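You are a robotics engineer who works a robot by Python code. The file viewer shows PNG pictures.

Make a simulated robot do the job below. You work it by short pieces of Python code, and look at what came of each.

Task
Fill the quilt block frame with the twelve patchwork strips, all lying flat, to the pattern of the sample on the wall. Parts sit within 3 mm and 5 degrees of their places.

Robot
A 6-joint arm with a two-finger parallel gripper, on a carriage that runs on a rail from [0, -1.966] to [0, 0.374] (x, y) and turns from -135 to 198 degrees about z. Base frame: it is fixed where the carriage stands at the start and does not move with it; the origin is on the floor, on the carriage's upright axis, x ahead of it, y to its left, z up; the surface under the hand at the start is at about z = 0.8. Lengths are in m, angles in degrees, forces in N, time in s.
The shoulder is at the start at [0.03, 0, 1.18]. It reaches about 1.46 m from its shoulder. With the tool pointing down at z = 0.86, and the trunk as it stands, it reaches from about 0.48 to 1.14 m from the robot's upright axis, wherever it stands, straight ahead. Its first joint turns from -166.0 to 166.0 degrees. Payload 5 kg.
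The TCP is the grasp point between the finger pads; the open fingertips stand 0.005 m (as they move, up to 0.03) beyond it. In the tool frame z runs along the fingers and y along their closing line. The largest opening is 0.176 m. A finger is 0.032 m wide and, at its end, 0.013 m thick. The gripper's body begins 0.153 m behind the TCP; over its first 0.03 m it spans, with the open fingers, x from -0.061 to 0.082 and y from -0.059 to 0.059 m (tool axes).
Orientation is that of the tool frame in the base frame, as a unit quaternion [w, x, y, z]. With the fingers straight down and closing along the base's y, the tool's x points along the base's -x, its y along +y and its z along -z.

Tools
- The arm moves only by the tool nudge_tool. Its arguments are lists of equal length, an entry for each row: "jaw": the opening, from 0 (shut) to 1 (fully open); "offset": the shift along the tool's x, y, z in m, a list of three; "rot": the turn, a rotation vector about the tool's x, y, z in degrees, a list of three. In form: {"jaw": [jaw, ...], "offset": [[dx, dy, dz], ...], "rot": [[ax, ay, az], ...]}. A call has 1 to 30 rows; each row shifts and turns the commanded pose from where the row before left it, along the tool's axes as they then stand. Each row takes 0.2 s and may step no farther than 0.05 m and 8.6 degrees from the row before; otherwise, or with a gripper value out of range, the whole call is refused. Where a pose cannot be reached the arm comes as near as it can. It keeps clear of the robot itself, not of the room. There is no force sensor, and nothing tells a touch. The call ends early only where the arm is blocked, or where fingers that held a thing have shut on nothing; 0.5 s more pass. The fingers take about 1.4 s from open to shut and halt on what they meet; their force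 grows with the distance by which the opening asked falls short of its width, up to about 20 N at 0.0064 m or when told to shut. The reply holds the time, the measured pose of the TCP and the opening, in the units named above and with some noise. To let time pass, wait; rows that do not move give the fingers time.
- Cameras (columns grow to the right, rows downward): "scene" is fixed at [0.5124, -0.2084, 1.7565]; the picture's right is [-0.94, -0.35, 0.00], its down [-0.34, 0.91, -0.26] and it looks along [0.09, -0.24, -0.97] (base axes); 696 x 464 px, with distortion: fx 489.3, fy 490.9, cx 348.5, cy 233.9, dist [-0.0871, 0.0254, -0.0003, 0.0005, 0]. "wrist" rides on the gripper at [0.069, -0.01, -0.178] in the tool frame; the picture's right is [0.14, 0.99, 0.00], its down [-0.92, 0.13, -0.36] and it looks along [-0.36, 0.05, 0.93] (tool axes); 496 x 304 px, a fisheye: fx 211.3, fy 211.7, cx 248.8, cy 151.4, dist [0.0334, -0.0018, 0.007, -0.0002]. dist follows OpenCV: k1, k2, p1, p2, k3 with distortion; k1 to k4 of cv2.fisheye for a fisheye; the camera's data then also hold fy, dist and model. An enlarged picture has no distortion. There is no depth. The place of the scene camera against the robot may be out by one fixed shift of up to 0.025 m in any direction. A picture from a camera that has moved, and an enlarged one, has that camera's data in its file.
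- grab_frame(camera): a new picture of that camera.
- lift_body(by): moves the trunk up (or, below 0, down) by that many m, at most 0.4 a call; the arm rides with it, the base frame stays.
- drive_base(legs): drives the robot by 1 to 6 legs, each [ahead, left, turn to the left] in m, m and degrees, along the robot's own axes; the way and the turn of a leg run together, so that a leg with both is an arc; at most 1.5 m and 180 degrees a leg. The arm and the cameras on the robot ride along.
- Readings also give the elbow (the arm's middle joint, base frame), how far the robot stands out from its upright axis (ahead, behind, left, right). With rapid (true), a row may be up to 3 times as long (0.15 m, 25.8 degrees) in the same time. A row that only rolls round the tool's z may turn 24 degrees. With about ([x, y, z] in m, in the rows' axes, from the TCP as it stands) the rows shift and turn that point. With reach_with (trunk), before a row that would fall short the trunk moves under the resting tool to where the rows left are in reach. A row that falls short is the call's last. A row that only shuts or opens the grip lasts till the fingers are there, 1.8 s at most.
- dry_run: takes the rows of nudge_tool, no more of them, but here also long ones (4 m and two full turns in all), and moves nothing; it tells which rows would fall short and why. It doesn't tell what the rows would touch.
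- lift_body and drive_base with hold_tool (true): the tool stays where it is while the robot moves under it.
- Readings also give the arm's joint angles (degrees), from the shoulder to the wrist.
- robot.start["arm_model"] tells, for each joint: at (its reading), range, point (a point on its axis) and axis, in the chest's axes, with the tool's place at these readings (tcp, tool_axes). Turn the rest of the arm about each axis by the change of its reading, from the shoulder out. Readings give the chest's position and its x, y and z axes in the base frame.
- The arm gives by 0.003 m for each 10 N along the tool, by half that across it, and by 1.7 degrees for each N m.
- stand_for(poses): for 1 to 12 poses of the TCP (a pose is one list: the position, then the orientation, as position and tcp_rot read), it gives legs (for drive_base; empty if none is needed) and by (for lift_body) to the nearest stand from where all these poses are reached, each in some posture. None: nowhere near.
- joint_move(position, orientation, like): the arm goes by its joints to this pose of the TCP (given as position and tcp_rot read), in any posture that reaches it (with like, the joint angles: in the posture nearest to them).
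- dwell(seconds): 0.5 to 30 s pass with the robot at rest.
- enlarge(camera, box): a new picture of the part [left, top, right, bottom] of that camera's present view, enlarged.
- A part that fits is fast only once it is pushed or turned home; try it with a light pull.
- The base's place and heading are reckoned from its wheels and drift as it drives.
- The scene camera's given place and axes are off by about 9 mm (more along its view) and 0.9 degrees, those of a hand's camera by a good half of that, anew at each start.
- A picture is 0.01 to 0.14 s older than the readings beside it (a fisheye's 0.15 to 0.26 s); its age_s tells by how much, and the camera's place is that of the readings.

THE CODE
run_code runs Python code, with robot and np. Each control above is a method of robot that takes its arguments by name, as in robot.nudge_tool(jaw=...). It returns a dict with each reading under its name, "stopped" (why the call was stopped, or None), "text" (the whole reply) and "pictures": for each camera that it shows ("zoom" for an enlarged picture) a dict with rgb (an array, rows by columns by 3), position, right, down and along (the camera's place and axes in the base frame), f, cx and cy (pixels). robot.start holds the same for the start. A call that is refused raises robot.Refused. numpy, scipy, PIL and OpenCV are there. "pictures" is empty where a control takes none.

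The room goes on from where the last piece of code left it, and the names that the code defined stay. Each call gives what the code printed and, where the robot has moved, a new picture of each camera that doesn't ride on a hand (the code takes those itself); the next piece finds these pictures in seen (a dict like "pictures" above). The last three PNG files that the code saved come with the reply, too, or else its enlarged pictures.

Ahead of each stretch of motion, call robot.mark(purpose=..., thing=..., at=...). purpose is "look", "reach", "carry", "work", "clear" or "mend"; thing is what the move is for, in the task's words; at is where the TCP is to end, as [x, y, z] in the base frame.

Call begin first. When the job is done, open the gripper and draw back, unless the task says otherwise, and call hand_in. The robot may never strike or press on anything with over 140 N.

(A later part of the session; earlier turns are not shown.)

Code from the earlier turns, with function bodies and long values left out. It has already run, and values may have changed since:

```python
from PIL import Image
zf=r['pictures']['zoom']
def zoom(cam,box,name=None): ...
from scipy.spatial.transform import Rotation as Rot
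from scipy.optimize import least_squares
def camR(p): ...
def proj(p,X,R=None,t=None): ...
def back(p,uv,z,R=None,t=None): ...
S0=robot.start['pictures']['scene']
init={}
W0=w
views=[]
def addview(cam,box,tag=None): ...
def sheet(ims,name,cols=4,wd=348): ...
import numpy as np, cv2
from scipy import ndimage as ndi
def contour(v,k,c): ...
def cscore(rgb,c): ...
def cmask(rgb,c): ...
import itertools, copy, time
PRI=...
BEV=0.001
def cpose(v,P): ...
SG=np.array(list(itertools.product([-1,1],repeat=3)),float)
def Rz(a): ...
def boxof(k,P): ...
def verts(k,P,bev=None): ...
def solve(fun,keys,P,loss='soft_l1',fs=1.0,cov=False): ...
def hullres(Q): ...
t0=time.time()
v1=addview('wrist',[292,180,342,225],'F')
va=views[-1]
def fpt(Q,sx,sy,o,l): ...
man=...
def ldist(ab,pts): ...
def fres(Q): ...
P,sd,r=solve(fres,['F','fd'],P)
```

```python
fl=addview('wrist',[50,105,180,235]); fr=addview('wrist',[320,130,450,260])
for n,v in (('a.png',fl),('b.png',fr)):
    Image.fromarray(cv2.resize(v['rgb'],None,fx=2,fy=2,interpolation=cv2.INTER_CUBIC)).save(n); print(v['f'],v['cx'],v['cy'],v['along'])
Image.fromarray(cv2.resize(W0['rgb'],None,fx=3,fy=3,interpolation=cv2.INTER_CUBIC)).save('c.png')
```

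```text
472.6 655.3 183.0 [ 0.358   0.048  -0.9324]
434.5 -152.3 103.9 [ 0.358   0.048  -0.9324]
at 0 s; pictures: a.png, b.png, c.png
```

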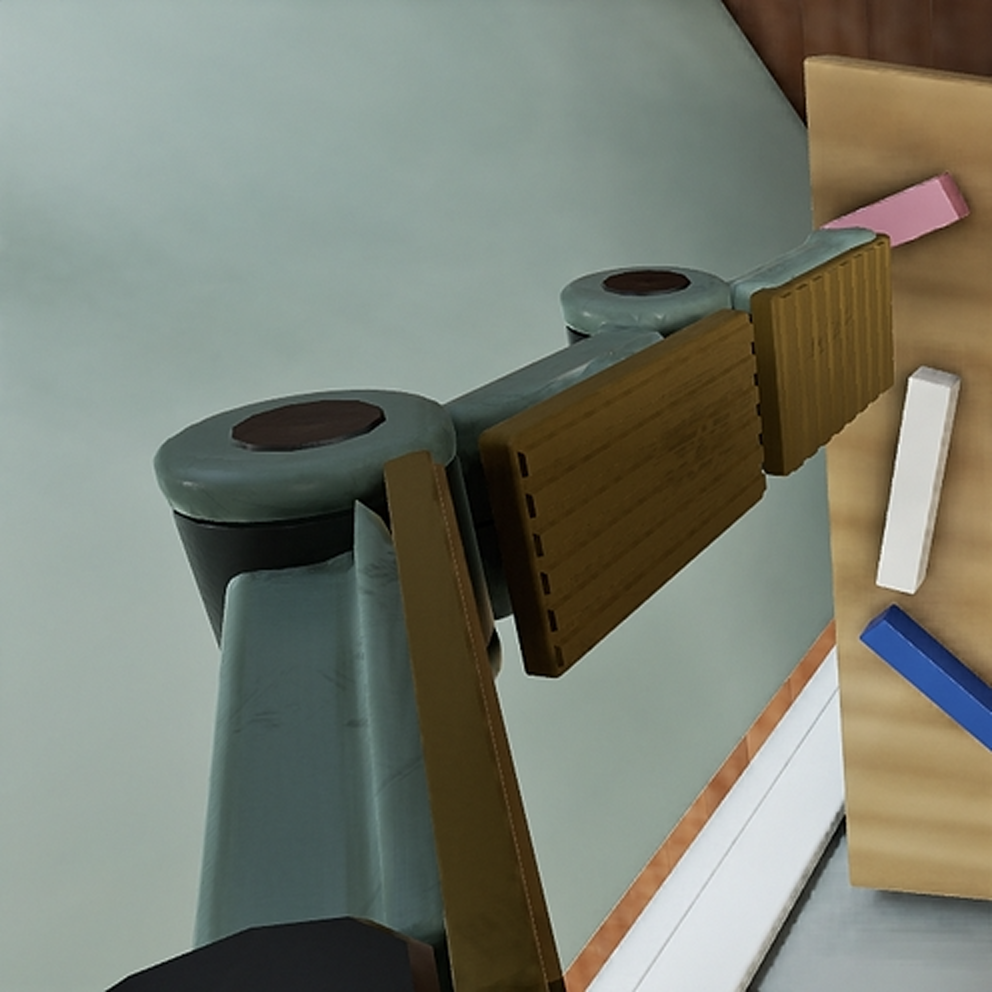

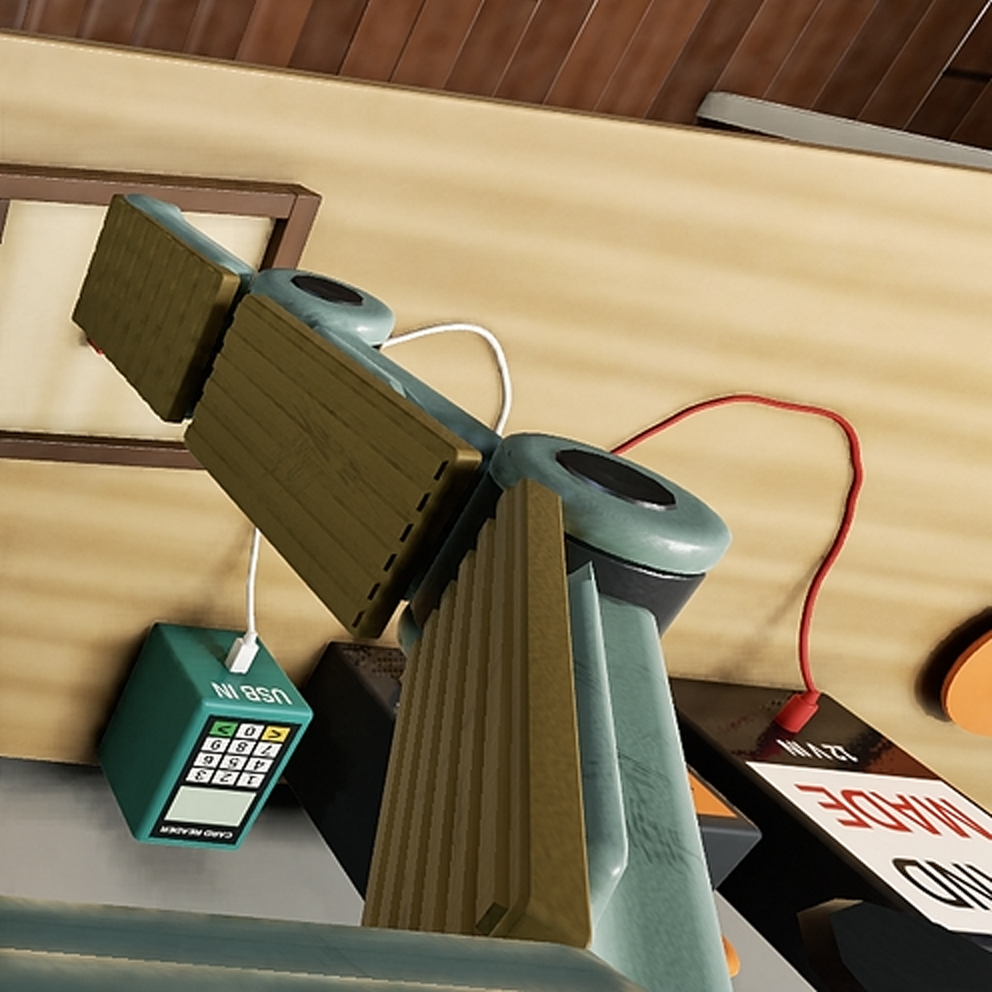

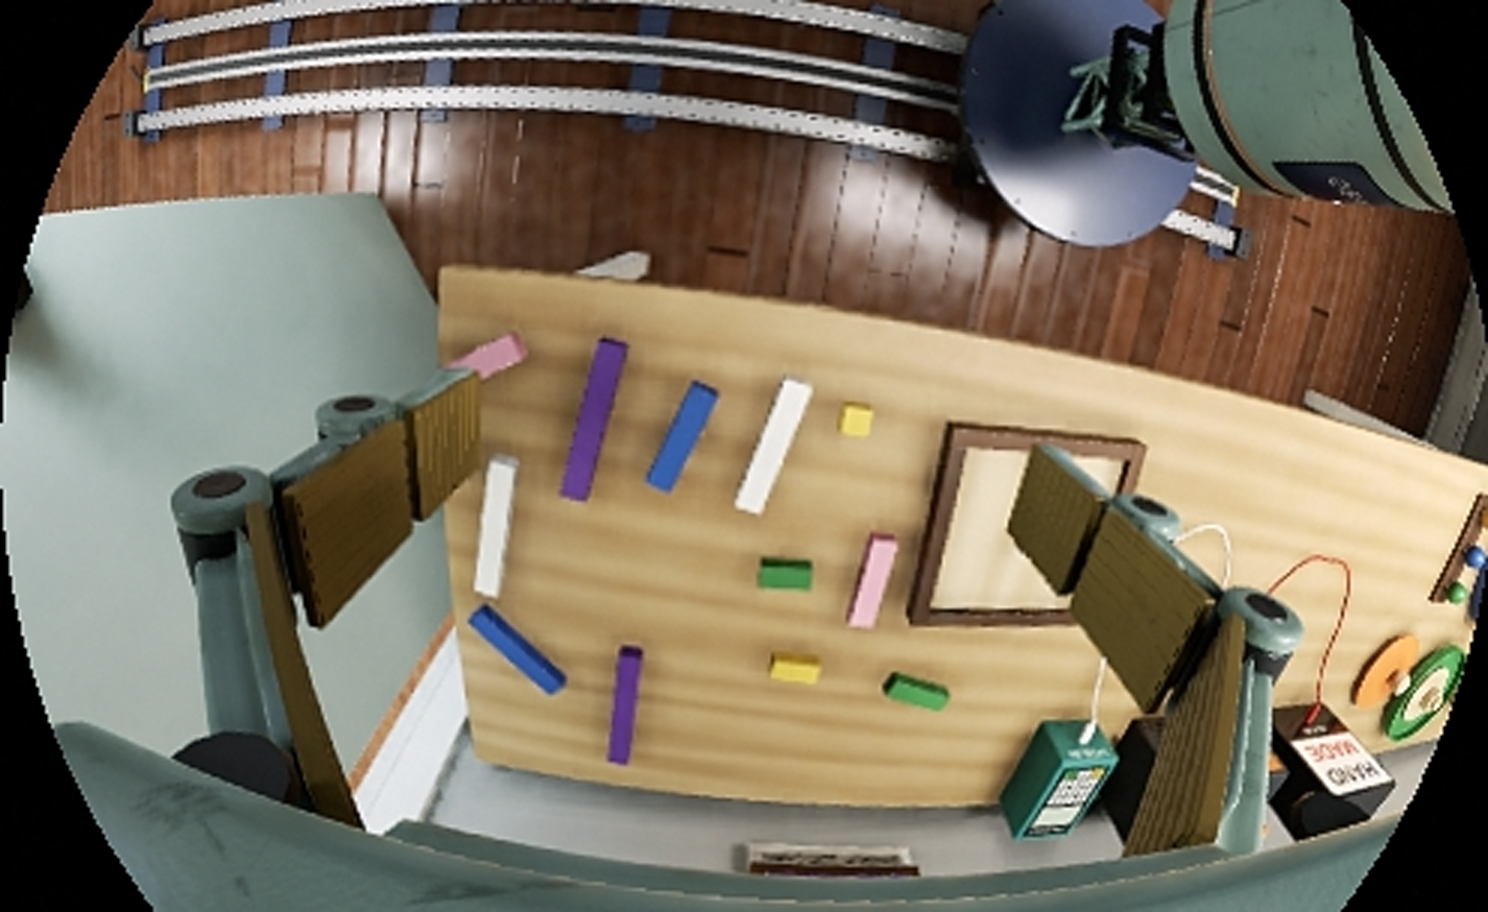

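```python
def q2R(q): return Rot.from_quat([q[1],q[2],q[3],q[0]]).as_matrix()
ST={0:{'p':np.array(robot.start['position']),'R':q2R(robot.start['tcp_rot']),'w':0.1759}}
def toolray(v,uv,st,Q=None):
    R,t=cpose(v,P if Q is None else Q); s=ST[st]
    d=np.c_[(np.atleast_2d(uv)-[v['cx'],v['cy']])/v['f'],np.ones(len(np.atleast_2d(uv)))]@R.T@s['R']
    return (t-s['p'])@s['R'],d
def onplane(v,uv,st,ax,val):
    o,d=toolray(v,uv,st); return o+d*((val-o[ax])/d[:,ax])[:,None]
print(onplane(fl,np.array([(889,237),(893,385),(775,294),(783,475),(750,315),(765,492),(517,440),(560,675)])/2-.25,0,1,-0.088))
print(onplane(fr,np.array([(113,196),(72,320),(224,272),(170,420),(245,297),(184,440),(452,452),(352,635)])/2-.25,0,1,0.088))
print(onplane(fl,np.array([(646,282),(308,424)])/2,0,0,0.017),onplane(fr,np.array([(327,289),(615,477)])/2,0,0,0.017))
print(onplane(fl,np.array([(430,455),(545,985)])/2,0,0,0.015),onplane(fr,np.array([(527,480),(530,900)])/2,0,0,0.015))
r=robot.grab_frame(camera='wrist'); print(r['text'], r['pictures']['wrist']['position'])
print((W0['position']-ST[0]['p'])@ST[0]['R'], ST[0]['R'].T@camR(W0))
```

```text
[[ 0.0127 -0.088   0.006 ]
 [-0.0196 -0.088   0.0063]
 [ 0.0141 -0.088  -0.0368]
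 [-0.0173 -0.088  -0.0382]
 [ 0.013  -0.088  -0.044 ]
 [-0.0174 -0.088  -0.0438]
 [ 0.0139 -0.088  -0.0884]
 [-0.0169 -0.088  -0.0884]]
[[ 0.0154  0.088  -0.0014]
 [-0.0152  0.088  -0.0018]
 [ 0.0171  0.088  -0.043 ]
 [-0.0125  0.088  -0.0444]
 [ 0.0159  0.088  -0.05  ]
 [-0.0131  0.088  -0.0496]
 [ 0.0166  0.088  -0.0918]
 [-0.0128  0.088  -0.092 ]]
[[ 0.017  -0.1011 -0.0464]
 [ 0.017  -0.1018 -0.0952]] [[ 0.017   0.1056 -0.0446]
 [ 0.017   0.1068 -0.0937]]
[[ 0.015  -0.0911 -0.095 ]
 [ 0.015  -0.0444 -0.1438]] [[ 0.015   0.0969 -0.0935]
 [ 0.015   0.0507 -0.1426]]
taken [ 0.3055 -0.5634  1.3033]
[ 0.0694 -0.0104 -0.1773] [[ 0.1377 -0.9235 -0.3581]
 [ 0.9905  0.129   0.048 ]
 [ 0.0018 -0.3613  0.9325]]
at 0 s; pictures: none, as the robot has not moved
```

```python
RD=np.diag([-1.,1,-1]); WMAX=0.176
CMD={'p':np.array(robot.start['position']),'R':RD.copy(),'w':WMAX}
def toolR(psi): return Rz(np.radians(psi))@RD
def psi_of(R): M=R@RD; return np.degrees(np.arctan2(M[1,0]-M[0,1],M[0,0]+M[1,1]))
def mkrows(path):
    p,R=CMD['p'],CMD['R']; o={'jaw':[],'offset':[],'rot':[]}
    for q,Rq,w_ in path:
        o['offset'].append([float(a) for a in R.T@(q-p)]); o['rot'].append([float(a) for a in Rot.from_matrix(R.T@Rq).as_rotvec(degrees=True)]); o['jaw'].append(float(np.clip(w_/WMAX,0,1)))
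        p,R=np.array(q),Rq
    return o
def go(path):
    r=robot.nudge_tool(**mkrows(path))
    CMD.update(p=np.array(path[-1][0]),R=path[-1][1],w=path[-1][2])
    i=max(ST)+1; ST[i]={'p':np.array(r['position']),'R':q2R(r['tcp_rot']),'w':r['grip_width'],'cmd':dict(CMD),'r':{k:v for k,v in r.items() if k!='pictures'}}
    print('st',i,'t',r['time'],'stopped',r['stopped'],'pos',ST[i]['p'],'err mm',((ST[i]['p']-CMD['p'])*1e3).round(2),'rot err',Rot.from_matrix(ST[i]['R']@CMD['R'].T).as_rotvec(degrees=True).round(2),'w',r['grip_width'],'cmd w',round(CMD['w'],4),'psi',round(psi_of(ST[i]['R']),2))
    if r['stopped']: print(r['text'])
    return r
def ease(n):
    v=np.minimum(np.minimum(np.arange(1,n+1),np.arange(n,0,-1))/2.2,1); return np.cumsum(v)/v.sum()
def line(q,R,w_,step=0.04,nmin=2):
    q=np.array(q); rv=Rot.from_matrix(R@CMD['R'].T).as_rotvec(); n=nmin
    while True:
        s=ease(n); m=np.diff(np.r_[0,s]).max()
        if m*np.linalg.norm(q-CMD['p'])<=step and m*np.degrees(np.linalg.norm(rv))<=8.4: break
        n+=1
    return [(CMD['p']+(q-CMD['p'])*a,Rot.from_rotvec(rv*a).as_matrix()@CMD['R'],CMD['w']+(w_-CMD['w'])*a) for a in s]
robot.mark(purpose='reach',thing='small yellow patchwork strip',at=[0.462,-0.450,0.836])
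r=go(line([0.435,-0.482,0.99],toolR(-0.3),0.115))
print(r['text'], r['pictures'].keys())
W=robot.grab_frame(camera='wrist')['pictures']['wrist']
Image.fromarray(cv2.resize(W['rgb'],None,fx=2.5,fy=2.5,interpolation=cv2.INTER_CUBIC)).save('c.png')
print((W['position']-ST[1]['p'])@ST[1]['R'], ST[1]['R'].T@camR(W))
```

```text
st 1 t 1.7 stopped None pos [ 0.434  -0.4809  0.991 ] err mm [-1.   1.1  1. ] rot err [0.   0.34 0.19] w 0.1141 cmd w 0.115 psi -0.11
time: 1.7
position: [0.434, -0.4809, 0.991]
tcp_rot: [-0.003, 0.001, 1.0, 0.0]
grip_width: 0.1141
joint angles: [49.7, 30.5, 0.0, 121.4, -0.6, 28.4, -49.1]
elbow: [0.2659, -0.2769, 1.7164]
joints allow a turn about the tool's z of: [220.0, -120.0]
trunk travel left (down, up): [-0.147, 0.203]
robot x, y, heading: [0.0019, 0.0007, -0.1]
stands out: [0.508, 0.247, 0.604, 2.196]
chest position: [-0.0006, 0.0004, 1.1787]
chest axes: [[1.0, -0.0001, 0.0001], [0.0001, 1.0, -0.0001], [-0.0001, 0.0001, 1.0]] dict_keys([])
[ 0.0681 -0.0091 -0.1781] [[ 0.1374 -0.9227 -0.3601]
 [ 0.9905  0.1283  0.0491]
 [ 0.0009 -0.3635  0.9316]]
at 2 s; pictures: scene, c.png
```

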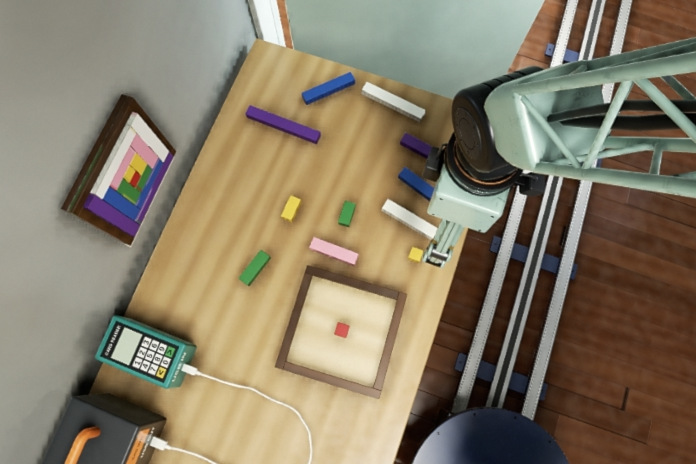

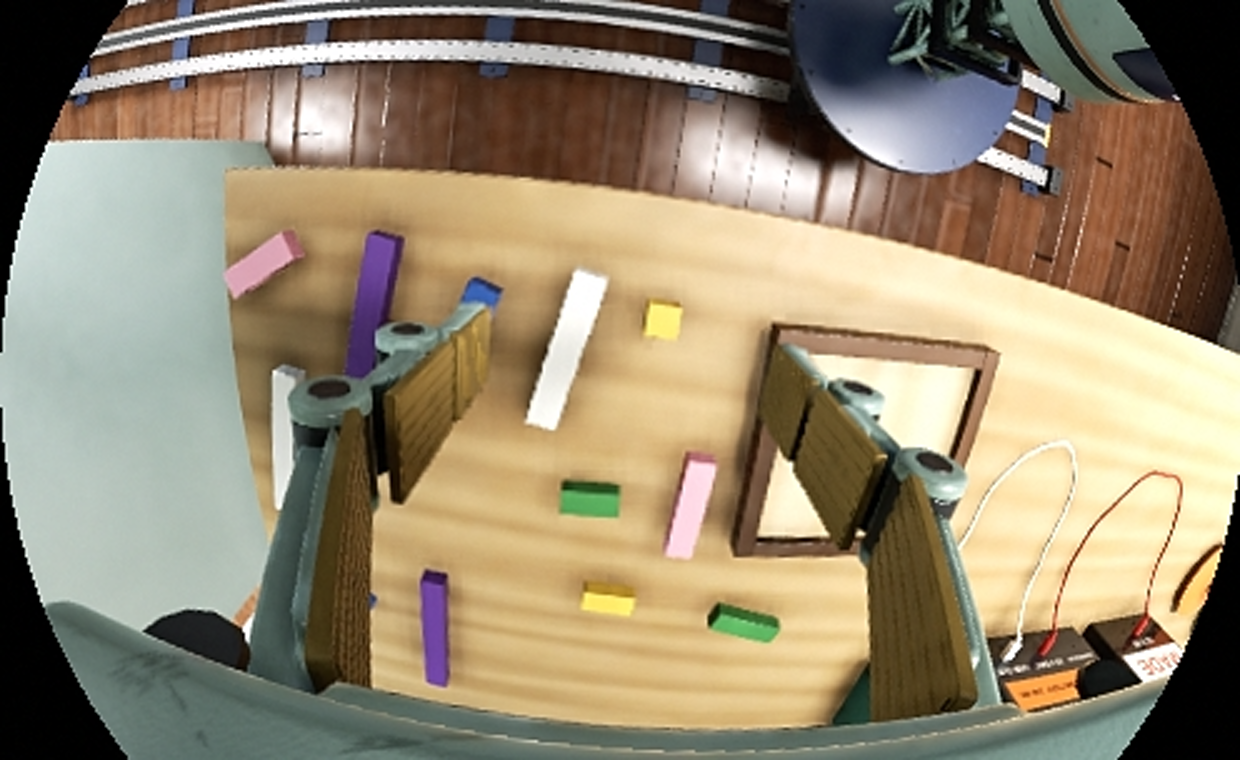

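```python
MR=RD.T@camR(W0); Mt=np.array([0.0694,-0.0103,-0.1783])   # nominal mount
def tool_from_cam(v):
    R=camR(v)@MR.T; return np.array(v['position'])-R@Mt,R
def station():
    i=max(ST); W=robot.grab_frame(camera='wrist')['pictures']['wrist']; W['cam']='wrist'; W['st']=i
    s=ST[i]; s.setdefault('pm',s['p']); s.setdefault('Rm',s['R']); s['p'],s['R']=tool_from_cam(W); s['W']=W
    P.setdefault('s%d'%i,np.zeros(6)); PRI['s%d'%i]=(np.zeros(6),np.r_[[np.radians(.1)]*3,[.0005]*3])
    print(' cam-derived tool err mm',((s['p']-CMD['p'])*1e3).round(2),'rot',Rot.from_matrix(s['R']@CMD['R'].T).as_rotvec(degrees=True).round(2))
    return i
for _ in range(3): station()
ST[0]['p'],ST[0]['R']=tool_from_cam(W0); W0['cam']='wrist'; W0['st']=0; ST[0]['W']=W0
P['s0']=np.zeros(6); PRI['s0']=PRI['s1']
LK=[0.082,0.029]
def tipz(w_):
    L,y0=LK; f=lambda a:np.sqrt(L*L-(a/2-y0)**2); return 0.005+f(w_)-f(WMAX)
def shoot(i,pts,tag=None,pad=6,minw=50):
    W=ST[i]['W']; uv=proj(W,np.array(pts),*cpose(W,P)); lo=uv.min(0)-pad; hi=uv.max(0)+pad
    c=(lo+hi)/2; h=np.maximum((hi-lo)/2,minw/2); lo=np.maximum(c-h,0); hi=np.minimum(c+h,[495,303])
    if (hi-lo).min()<25 or np.hypot(*(c-[248,151]))>215: return None
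    try: v=addview('wrist',[*lo,*hi],tag)
    except robot.Refused as e: print('refused',e); return None
    v['st']=i; return v
def fingerviews(i):
    s=ST[i]; out=[]
    for sg in (-1,1):
        pts=[s['p']+s['R']@[x,sg*(s['w']/2+y),tipz(s['w'])+z] for x in(-.016,.018) for y in (0,.028) for z in (0.003,-.06)]
        out.append(shoot(i,pts,'fing',pad=3))
    s['fv']=out; return out
ST[0]['fv']=[fl,fr]; fl['st']=fr['st']=0
P['R1']=P['F'].copy()
objs=list(init)+['R1']
for v in views: v['objs']=list(objs)
def survey(i,keys,frame=True):
    new=[]
    for k in keys: new.append(shoot(i,verts(k,P),k))
    if frame:
        for sx,sy in((1,1),(1,-1),(-1,1),(-1,-1)): new.append(shoot(i,[fpt(P,sx,sy,1,'t'),fpt(P,sx,0,1,'t'),fpt(P,0,sy,1,'t'),fpt(P,0,0,1,'t')],'F',pad=3))
    new=[v for v in new if v]
    for v in new: v['objs']=list(objs)
    views.extend(new); return new
new=survey(1,['Y1','Y2','G2','G3','K3','K4','W5','P6','P7']); fv=fingerviews(1)
sheet([v['rgb'] for v in new+fv],'a.png')
```

```text
cam-derived tool err mm [0.75 2.45 0.95] rot [0.07 0.22 0.17]
 cam-derived tool err mm [0.75 2.45 0.95] rot [0.07 0.22 0.17]
 cam-derived tool err mm [0.75 2.45 0.95] rot [0.07 0.22 0.17]
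at 2 s; pictures: a.png
```

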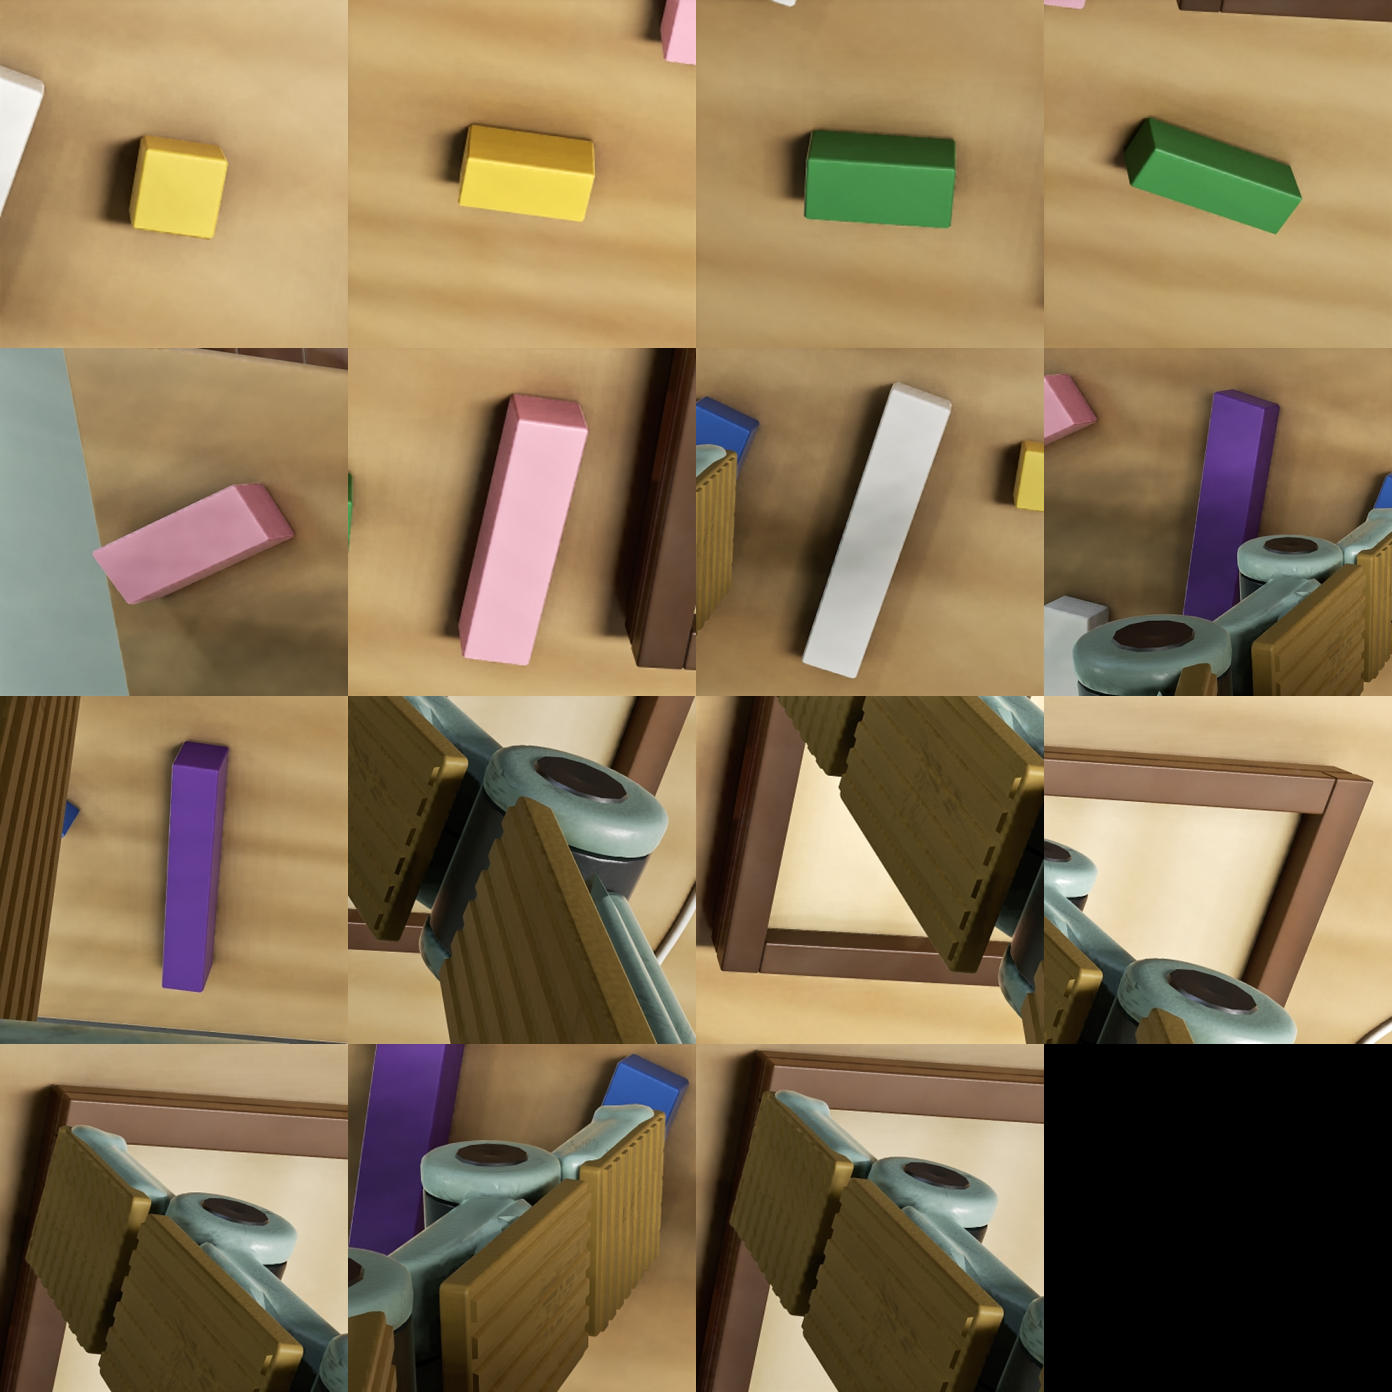

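```python
BEV=0.0008
EDG=[(i,j,[a for a in range(3) if SG[i,a]!=SG[j,a]][0]) for i in range(8) for j in range(i+1,8) if (SG[i]!=SG[j]).sum()==1]
def boxof(k,P):
    u,c,h=P['dim']
    if k[0]=='F':   # rim bars
        j=int(k[1]); x,y,a=P['F']; d=P['fd']; R=Rz(a+j*np.pi/2)
        return np.array([x,y,P['zt'][0]+(d[2]+d[3])/2])+R@[(d[0]+d[1])/2,0,0],R,np.array([(d[1]-d[0])/2,d[1],(d[2]-d[3])/2])
    n=int(k[1]); q=P[k]; s=np.array([n*u-c,u-c,h])/2
    if len(q)==6: return np.array([q[0],q[1],q[3]]),Rz(q[2])@cv2.Rodrigues(np.array([q[4],q[5],0.]))[0],s
    z=P['zt'][0]+(P['fd'][3] if (k.endswith('p') or k=='R1') else 0)
    if k=='R1' and 'rd' in P: s=np.array([P['rd'][0],P['rd'][0],P['rd'][1]])/2
    return np.array([q[0],q[1],z+s[2]]),Rz(q[2]),s
def fingerboxes(i):
    s=ST[i]; w_=s['w']; tz=tipz(w_); out=[]
    for g in(-1,1):
        for c,h in (([0,g*(w_/2+.007),tz-.05],[.018,.0085,.052]),([0,g*(w_/2+.016),tz-.049],[.021,.015,.015]),([0,g*(w_/2+.016),tz-.098],[.022,.017,.017])):
            out.append((s['p']+s['R']@c,s['R'],np.array(h)))
        a=np.array([0,g*(w_/2+.012),tz-.098]); b=np.array([0,g*.041,-.15]); d=a-b; an=np.arctan2(-d[1],d[2])
        out.append((s['p']+s['R']@((a+b)/2),s['R']@cv2.Rodrigues(np.array([an,0,0]))[0],np.array([.02,.016,.045])))
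    out.append((s['p']+s['R']@[0,0,-.168],s['R'],np.array([.045,.062,.02])))
    return out
def hit(o,X,b):
    c,R,s=b; o2=(o-c)@R; d=(X-o)@R
    with np.errstate(all='ignore'): t1=(-s-o2)/d; t2=(s-o2)/d
    a=np.minimum(t1,t2).max(1); e=np.maximum(t1,t2).min(1)
    return (a<e)&(a<0.9999)&(e>0)
def edgepts(k,e,Q):
    if k=='FL':
        a,b=[((1,-1),(1,1)),((1,1),(-1,1)),((-1,1),(-1,-1)),((-1,-1),(1,-1))][e[0]]
        return np.array([fpt(Q,*a,0,'f'),fpt(Q,*b,0,'f')]),0.
    return verts(k,Q)[list(e[:2])],BEV
def observe(v,rng_mm=1.5,only=None,Q=None):
    Q=P if Q is None else Q
    R,t=cpose(v,Q); H,Wd=v['rgb'].shape[:2]
    if 'lab' not in v: v['lab']=cv2.cvtColor(cv2.GaussianBlur(v['rgb'].astype(np.float32)/255,(0,0),0.7),cv2.COLOR_RGB2LAB)
    ks=v['objs']+['F0','F1','F2','F3']; B={k:boxof(k,Q) for k in ks}
    occ=fingerboxes(v['st']) if v['cam']=='wrist' else v.get('occ',[])
    cand=[]
    for k in ks:
        if only and k not in only: continue
        c,Rb,s=B[k]; o=(t-c)@Rb
        for i,j,ax in EDG:
            vis=[o[a]*SG[i,a]>s[a] for a in range(3) if a!=ax]
            if vis[0]==vis[1]: continue
            if k[0]=='F' and not(ax==1 and SG[i,2]>0): continue
            cand.append((k,(i,j),c,1.0 if (SG[i,2]>0 or len(Q.get(k,[]))==6) else 0.5))
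        if k[0]=='F' and (-o[0]-s[0])/o[2]>0.2: cand.append(('FL',(int(k[1]),),c,0.5))
    obs=[]
    for k,e,c,wt in cand:
        AB,bev=edgepts(k,e,Q); dep=(AB-t)@R[:,2]
        if dep.min()<0.03: continue
        ab=proj(v,AB,R,t); Lp=np.linalg.norm(ab[1]-ab[0]); L=np.linalg.norm(AB[1]-AB[0])
        if Lp<22: continue
        ed=(ab[1]-ab[0])/Lp; n=np.array([ed[1],-ed[0]])
        if (proj(v,c,R,t)[0]-ab[0])@n>0: n=-n
        m=max(0.0012/L,4/Lp); a=np.linspace(m,1-m,int(min(max(Lp/3,6),400))); X=AB[0]+a[:,None]*(AB[1]-AB[0])
        sc=v['f']/((X-t)@R[:,2]); uv=proj(v,X,R,t); ob=np.sqrt(1+(((uv-[v['cx'],v['cy']])@n)/v['f'])**2); sc=sc*ob
        uv=uv+n*(bev*sc)[:,None]; rp=max(rng_mm*1e-3*np.median(sc),3)
        ok=(uv>rp+2).all(1)&(uv<[Wd-rp-3,H-rp-3]).all(1)
        if ok.sum()<6: continue
        for b in occ: ok&=~hit(t,X,b)
        for k2,b in B.items():
            if k2==k or (k=='FL' and k2=='F%d'%e[0]): continue
            ok&=~hit(t,X,(b[0],b[1],b[2]+0.0002))
            if k[0]=='F' and k2[0]!='F': ok&=~hit(t,X,(b[0],b[1],b[2]+0.004))
        if ok.sum()<6: continue
        uv=uv[ok]; sc=sc[ok]; ss=np.arange(-rp-1,rp+1.01,.25); G=uv[:,None]+ss[None,:,None]*n
        pr=sum(cv2.remap(v['lab'],(G[...,0]+d*ed[0]).astype(np.float32),(G[...,1]+d*ed[1]).astype(np.float32),cv2.INTER_CUBIC) for d in(-1.2,0,1.2))/3
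        g=ndi.gaussian_filter1d(pr,2,axis=1,order=1,mode='nearest')*4
        dv={'Y':[.3,-.3,1],'G':[0,-1,0],'K':[.1,.7,-.7],'B':[0,0,-1],'P':[0,.7,-.7],'W':[.6,0,-.8],'R':[0,1,0],'F':[-1,0,-.5]}[k[0]]
        own=-(g@np.array(dv)); mag=np.sqrt(np.maximum(own,0)*np.linalg.norm(g*[.7,1,1],axis=2))
        ii=(mag*np.exp(-.5*(ss/(1.5*rp))**2)).argmax(1); pk=mag[np.arange(len(ii)),ii]; off=ss[ii]; good=(pk>1.3)&(abs(off)<rp)
        if good.sum()<6: continue
        x=(uv-ab[0])@ed; xg,og=x[good],off[good]
        I=np.random.RandomState(0).randint(0,len(xg),(60,2)); I=I[abs(xg[I[:,0]]-xg[I[:,1]])>5]
        if not len(I): continue
        sl=(og[I[:,0]]-og[I[:,1]])/(xg[I[:,0]]-xg[I[:,1]]); D=abs(og[None]-og[I[:,0]][:,None]-sl[:,None]*(xg[None]-xg[I[:,0]][:,None])); inl=D[np.minimum(D,.8).sum(1).argmin()]<.8
        if inl.sum()<max(6,.45*len(x)): continue
        cf=np.polyfit(xg[inl],og[inl],1); idx=np.where(good)[0][inl]; sel=idx[[int(len(idx)*.12),int(np.ceil(len(idx)*.88))-1]]
        pts=uv[sel]+n*(np.polyval(cf,x[sel]))[:,None]
        obs.append({'k':k,'e':e,'raw':pts,'pts':pts-n*(bev*sc[sel])[:,None],'n':n,'w':wt*min(1,np.sqrt(inl.sum()/25))/np.hypot(.5,.00012*np.median(sc)),'sc':np.median(sc)})
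    v['obs']=obs; return obs
def eres(vs):
    def f(Q):
        o=[]; cache={}; cp={}
        for v in vs:
            if not v.get('obs'): continue
            key=(v['cam'],v['st'])
            if key not in cp: cp[key]=cpose(v,Q)
            A=[]
            for b in v['obs']:
                k=b['k']
                if k=='FL': A.append(edgepts(k,b['e'],Q)[0]); continue
                if k not in cache: cache[k]=verts(k,Q)
                A.append(cache[k][list(b['e'])])
            ab=proj(v,np.concatenate(A),*cp[key]).reshape(-1,2,2); e=ab[:,1]-ab[:,0]; n=np.c_[e[:,1],-e[:,0]]/np.linalg.norm(e,axis=1)[:,None]
            n*=np.sign((n*np.array([b['n'] for b in v['obs']])).sum(1))[:,None]
            o.append((((np.array([b['pts'] for b in v['obs']])-ab[:,:1])*n[:,None]).sum(2)*np.array([b['w'] for b in v['obs']])[:,None]).ravel())
        return np.concatenate(o)
    return f
def overlay(v,Q=None,k_=2):
    Q=P if Q is None else Q
    im=cv2.resize(v['rgb'],None,fx=k_,fy=k_,interpolation=cv2.INTER_CUBIC); R,t=cpose(v,Q); T=lambda p:tuple(int(a) for a in np.clip(((p+.5)*k_-.5)*16,-1e6,1e6))
    for k in v['objs']+['F0','F1','F2','F3']:
        V=verts(k,Q,0)
        if ((V-t)@R[:,2]).min()<.03: continue
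        uv=proj(v,V,R,t); c,Rb,s=boxof(k,Q); o=(t-c)@Rb
        for i,j,ax in EDG:
            if any(o[a]*SG[i,a]>s[a] for a in range(3) if a!=ax) and (not k.endswith('p') or SG[i,2]>0): cv2.line(im,T(uv[i]),T(uv[j]),(0,255,255),1,cv2.LINE_AA,4)
    for b in v.get('obs',[]):
        for p in b['raw']: cv2.circle(im,T(p),48,(255,0,0),-1,cv2.LINE_AA,4)
    return im
P['rd']=np.array([.023,.018]); PRI['rd']=(np.array([.023,.018]),np.array([.001,.003]))
PRI['fd']=(P['fd'].copy(),np.ones(4)*.003)
def bundle(vs,rng=(2,1),show=True,fix=()):
    global P
    for g in rng:
        for v in vs: observe(v,g)
        ks=sorted({b['k'] for v in vs for b in v['obs'] if b['k'][0]!='F'})
        for k in ks:
            if len(P[k])==3: PRI[k]=(P[k].copy(),np.array([.02,.02,.1]))
        keys=[k for k in ['sc','wc','zt','dim','F','fd','rd']+ks+sorted({'s%d'%v['st'] for v in vs if v['cam']=='wrist'}) if k not in fix]
        P,sd,r=solve(eres(vs),keys,P,'cauchy',1.5)
        print('n',len(r),'rms',r.std(),'med',np.median(abs(r)))
    if show:
        for k in keys: print(k,(P[k]*1e3).round(2),sd[k].round(2))
t0=time.time(); bundle(views,(3,1.5,1)); print(time.time()-t0)
sheet([overlay(v) for v in new[:6]+new[10:13]],'a.png',3,496)
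```

```text
n 602 rms 1.1824775078592236 med 0.28978498715866124
n 632 rms 0.6298115748438123 med 0.22387173863762977
n 632 rms 0.5251552869786801 med 0.2097861665568576
sc [-2.03 -7.41  4.72 10.03  3.96  2.2 ] [1.79 2.24 4.51 3.88 3.71 4.52]
wc [-6.65  5.44 -0.43 -0.36  1.06  0.72] [1.71 2.11 4.44 3.21 3.25 3.56]
zt [801.1] [3.95]
dim [24.01  0.51 17.1 ] [0.1  0.08 0.2 ]
F [ 543.39 -259.98   65.33] [3.45 3.43 4.79]
fd [ 83.67 102.44  20.13  13.65] [0.38 0.46 0.39 0.35]
rd [22.85 17.24] [0.24 2.89]
B4 [ 494.18 -588.67 2814.24] [3.24 3.21 4.99]
B5 [  751.1   -736.61 -2334.84] [3.7  3.6  5.18]
G2 [ 613.71 -481.04 1626.43] [3.32 3.3  5.8 ]
G3 [ 745.97 -314.67 1296.34] [3.62 3.62 6.85]
K3 [ 449.51 -762.84 2091.4 ] [3.42 3.35 5.38]
K4 [  611.28  -399.63 -3158.45] [3.35 3.34 4.93]
P6 [ 490.81 -664.46 2955.33] [3.3  3.25 4.74]
P7 [ 811.67 -621.44 3092.87] [3.7  3.64 5.12]
R1 [ 542.66 -260.82   66.02] [3.45 3.42 8.64]
W5 [ 490.62 -513.22 2928.67] [3.21 3.2  4.79]
W6 [ 607.62 -753.2  2986.8 ] [3.52 3.41 4.77]
Y1 [ 457.57 -448.23 3132.41] [3.21 3.21 7.65]
Y2 [ 723.59 -452.47 1530.98] [3.48 3.47 7.94]
s0 [ 1.9  -3.17  0.59  0.41  0.67  0.57] [1.29 1.38 1.24 0.43 0.43 0.46]
s1 [-1.52  2.85 -0.42 -0.39 -0.67 -0.57] [1.29 1.38 1.25 0.43 0.42 0.46]
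12.024335861206055
at 2 s; pictures: a.png
```

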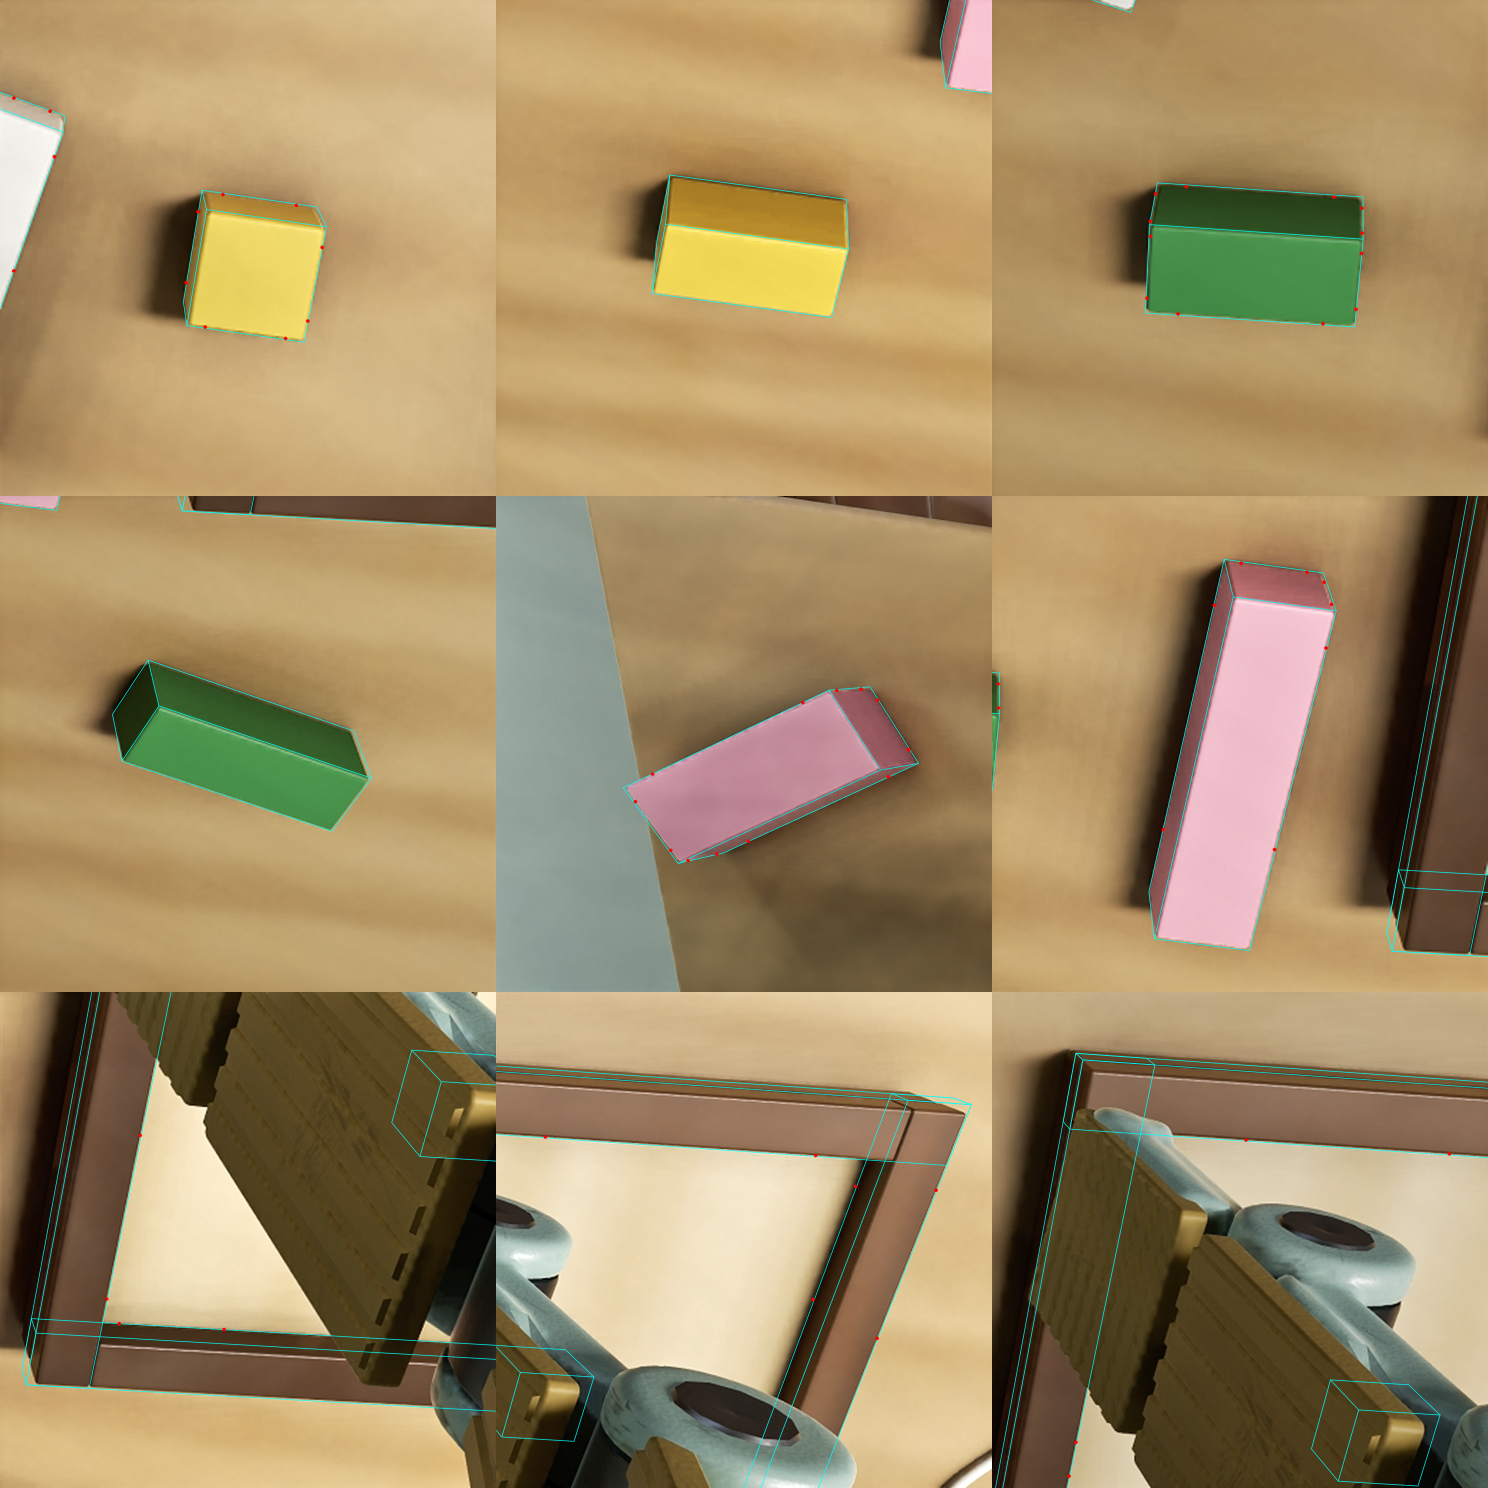

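```python
_fb=fingerboxes
def fingerboxes(i):
    s=ST[i]; return _fb(i)[:-1]+[(s['p']+s['R']@[0,0,-.18],s['R'],np.array([.045,.062,.019]))]
_obs=observe
def observe(v,rng_mm=1.5,only=None,Q=None):
    o=_obs(v,rng_mm,only,Q)
    if v['cam']=='scene': o=v['obs']=[b for b in o if b['k'][0]!='F' or (b['k'] in('F1','F2') and SG[b['e'][0],0]>0)]
    return o
P['fd']=np.array([.0845,.100,.0225,.0125])
r=go(line([0.463,-0.448,0.875],toolR(-0.5),0.042))
i=station()
new=survey(i,['Y1','Y2','G2','G3','K3','K4','W5','B4','P6','R1']); fv=fingerviews(i)
sheet([overlay(v) for v in new]+[v['rgb'] for v in fv],'a.png')
```

```text
st 2 t 3.2 stopped None pos [ 0.4632 -0.4471  0.8746] err mm [ 0.2  0.9 -0.4] rot err [0.23 0.11 0.27] w 0.0423 cmd w 0.042 psi -0.23
 cam-derived tool err mm [ 0.16  2.41 -0.9 ] rot [ 0.23 -0.13  0.26]
at 3 s; pictures: scene, a.png
```

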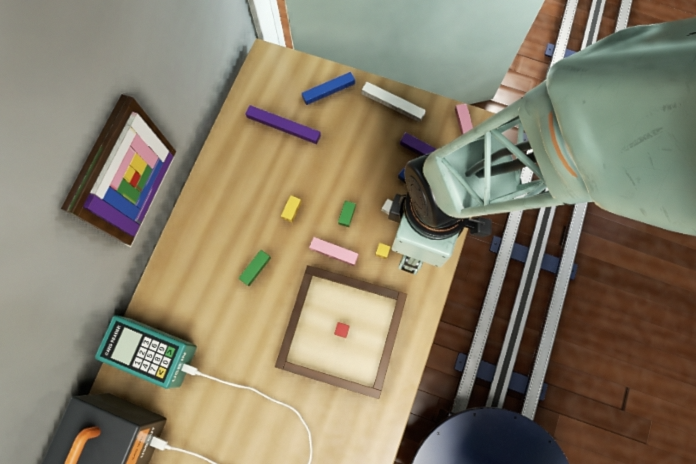

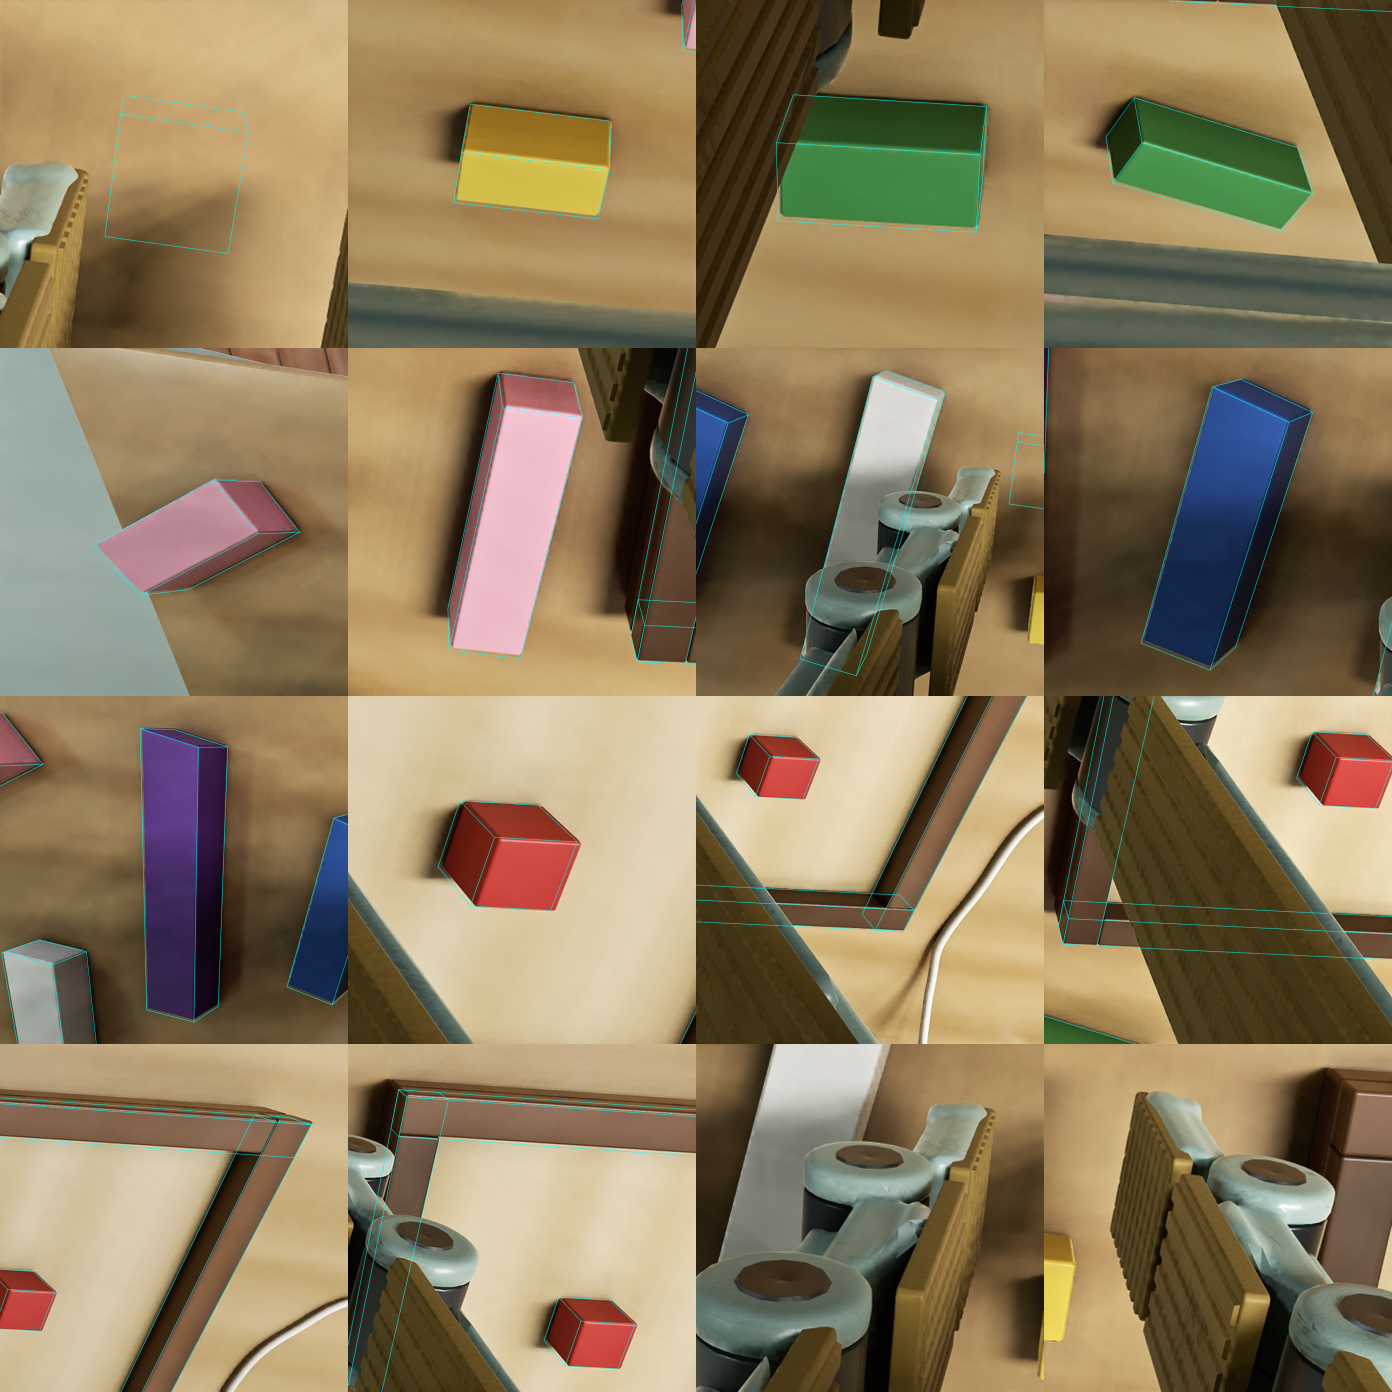

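```python
Sx=seen['scene']; Sx['cam']='scene'
c=back(Sx,[[383,250]],0.815,*cpose(Sx,P))[0]; print(c)
def scene_view(k,st,c=None):
    c=boxof(k,P)[0] if c is None else c
    S0['cam']='scene'; u=proj(S0,c,*cpose(S0,P))[0]; v=addview('scene',[u[0]-58,u[1]-38,u[0]+58,u[1]+38],k); v['st']=st; v['objs']=list(objs); return v
def hullfit(k,vs,c):
    cons=[contour(v,k,c) for v in vs]
    def f(Q):
        out=[]
        for v,con in zip(vs,cons):
            R,t=cpose(v,Q); V=verts(k,Q); uv=proj(v,V,R,t)
            hi=cv2.convexHull(uv.astype(np.float32),returnPoints=False)[:,0]; a=uv[hi]; e=np.roll(a,-1,0)-a
            n=np.c_[e[:,1],-e[:,0]]/np.linalg.norm(e,axis=1)[:,None]
            if ((a.mean(0)-a[0])@n[0])>0: n=-n
            pts=con[np.linspace(0,len(con)-1,60).astype(int)]
            out.append(((pts@n.T-(a*n).sum(1)).max(1)-BEV*v['f']/((V.mean(0)-t)@R[:,2])+0.5)/2)
        return np.concatenate(out)
    best=None; PRI.pop(k,None)
    for a in np.radians([0,30,60,90,120,150]):
        Q=dict(P); Q[k]=np.array([c[0],c[1],a]); Q,sd,r=solve(f,[k],Q,fs=2)
        if best is None or np.abs(r).mean()<best[0]-1e-3: best=(np.abs(r).mean(),Q[k])
    P[k]=best[1]; print('hullfit',k,best,np.degrees(best[1][2]))
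P['Y1b']=np.array([c[0],c[1],0.]); objs[objs.index('Y1')]='Y1b'
for v in new: v['objs']=list(objs)
a=scene_view('Y1b',2); b=survey(2,['Y1b'],False)[0]; views.append(a)
hullfit('Y1b',[a,b],c)
for s in ('s0','s1','s2'): PRI[s]=(np.zeros(6),np.r_[[np.radians(.2)]*3,[.001]*3])
bundle(views,(2.5,1.2,1))
sheet([overlay(v) for v in (a,b)+tuple(new[9:13])],'a.png',3,496)
Image.fromarray(cv2.resize(ST[2]['W']['rgb'],None,fx=2.5,fy=2.5,interpolation=cv2.INTER_CUBIC)).save('c.png')
```

```text
[ 0.5208 -0.4343  0.815 ]
hullfit Y1b (np.float64(2.9566036870106456), array([ 0.5204, -0.4336,  1.6048])) 91.94552483739692
n 934 rms 0.7830196795937633 med 0.21918242500052898
n 938 rms 0.4216425658694357 med 0.19885185723305965
n 940 rms 0.3840851945260887 med 0.19169853387869462
sc [-1.3  -6.05  3.94  9.59  5.13  2.74] [1.32 1.81 4.72 3.64 3.51 4.67]
wc [-5.24  5.27 -1.29 -0.19  0.87  0.34] [2.03 2.55 4.63 3.17 3.23 3.55]
zt [801.14] [3.97]
dim [24.    0.48 16.95] [0.11 0.06 0.13]
F [ 541.59 -260.65   66.26] [3.4  3.37 4.95]
fd [ 84.12 100.37  23.24  13.61] [0.4  0.48 0.27 0.24]
rd [22.91 17.74] [0.15 0.26]
B4 [ 493.3  -588.6  2814.34] [3.2  3.2  5.07]
B5 [  750.13  -736.36 -2333.36] [3.65 3.64 5.23]
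G2 [ 612.7  -480.87 1626.27] [3.25 3.26 5.78]
G3 [ 744.78 -314.52 1295.69] [3.57 3.58 5.73]
K3 [ 448.78 -762.93 2092.52] [3.41 3.38 5.31]
K4 [  610.19  -399.44 -3157.65] [3.29 3.29 5.04]
P6 [ 490.   -664.44 2956.26] [3.27 3.26 4.97]
P7 [ 810.59 -621.12 3093.83] [3.64 3.65 5.07]
R1 [ 541.57 -260.72   66.39] [3.4  3.37 7.62]
W5 [ 489.69 -513.15 2929.85] [3.17 3.17 4.98]
W6 [ 606.82 -753.1  2987.81] [3.48 3.45 5.02]
Y1 [ 456.57 -448.17 3133.24] [3.17 3.17 7.84]
Y1b [ 519.72 -434.16 1590.43] [ 3.2   3.2  11.92]
Y2 [ 722.47 -452.23 1531.25] [3.42 3.43 6.33]
s0 [ 1.72 -3.76  0.79  0.19  0.86  0.64] [1.98 2.   1.98 0.7  0.7  0.83]
s1 [-0.75  2.79 -0.   -0.63 -0.76 -0.65] [1.96 1.98 1.98 0.59 0.59 0.59]
s2 [ 0.32 -0.05  0.01  0.49 -0.11  0.02] [1.96 2.   1.99 0.65 0.65 0.8 ]
at 3 s; pictures: a.png, c.png
```

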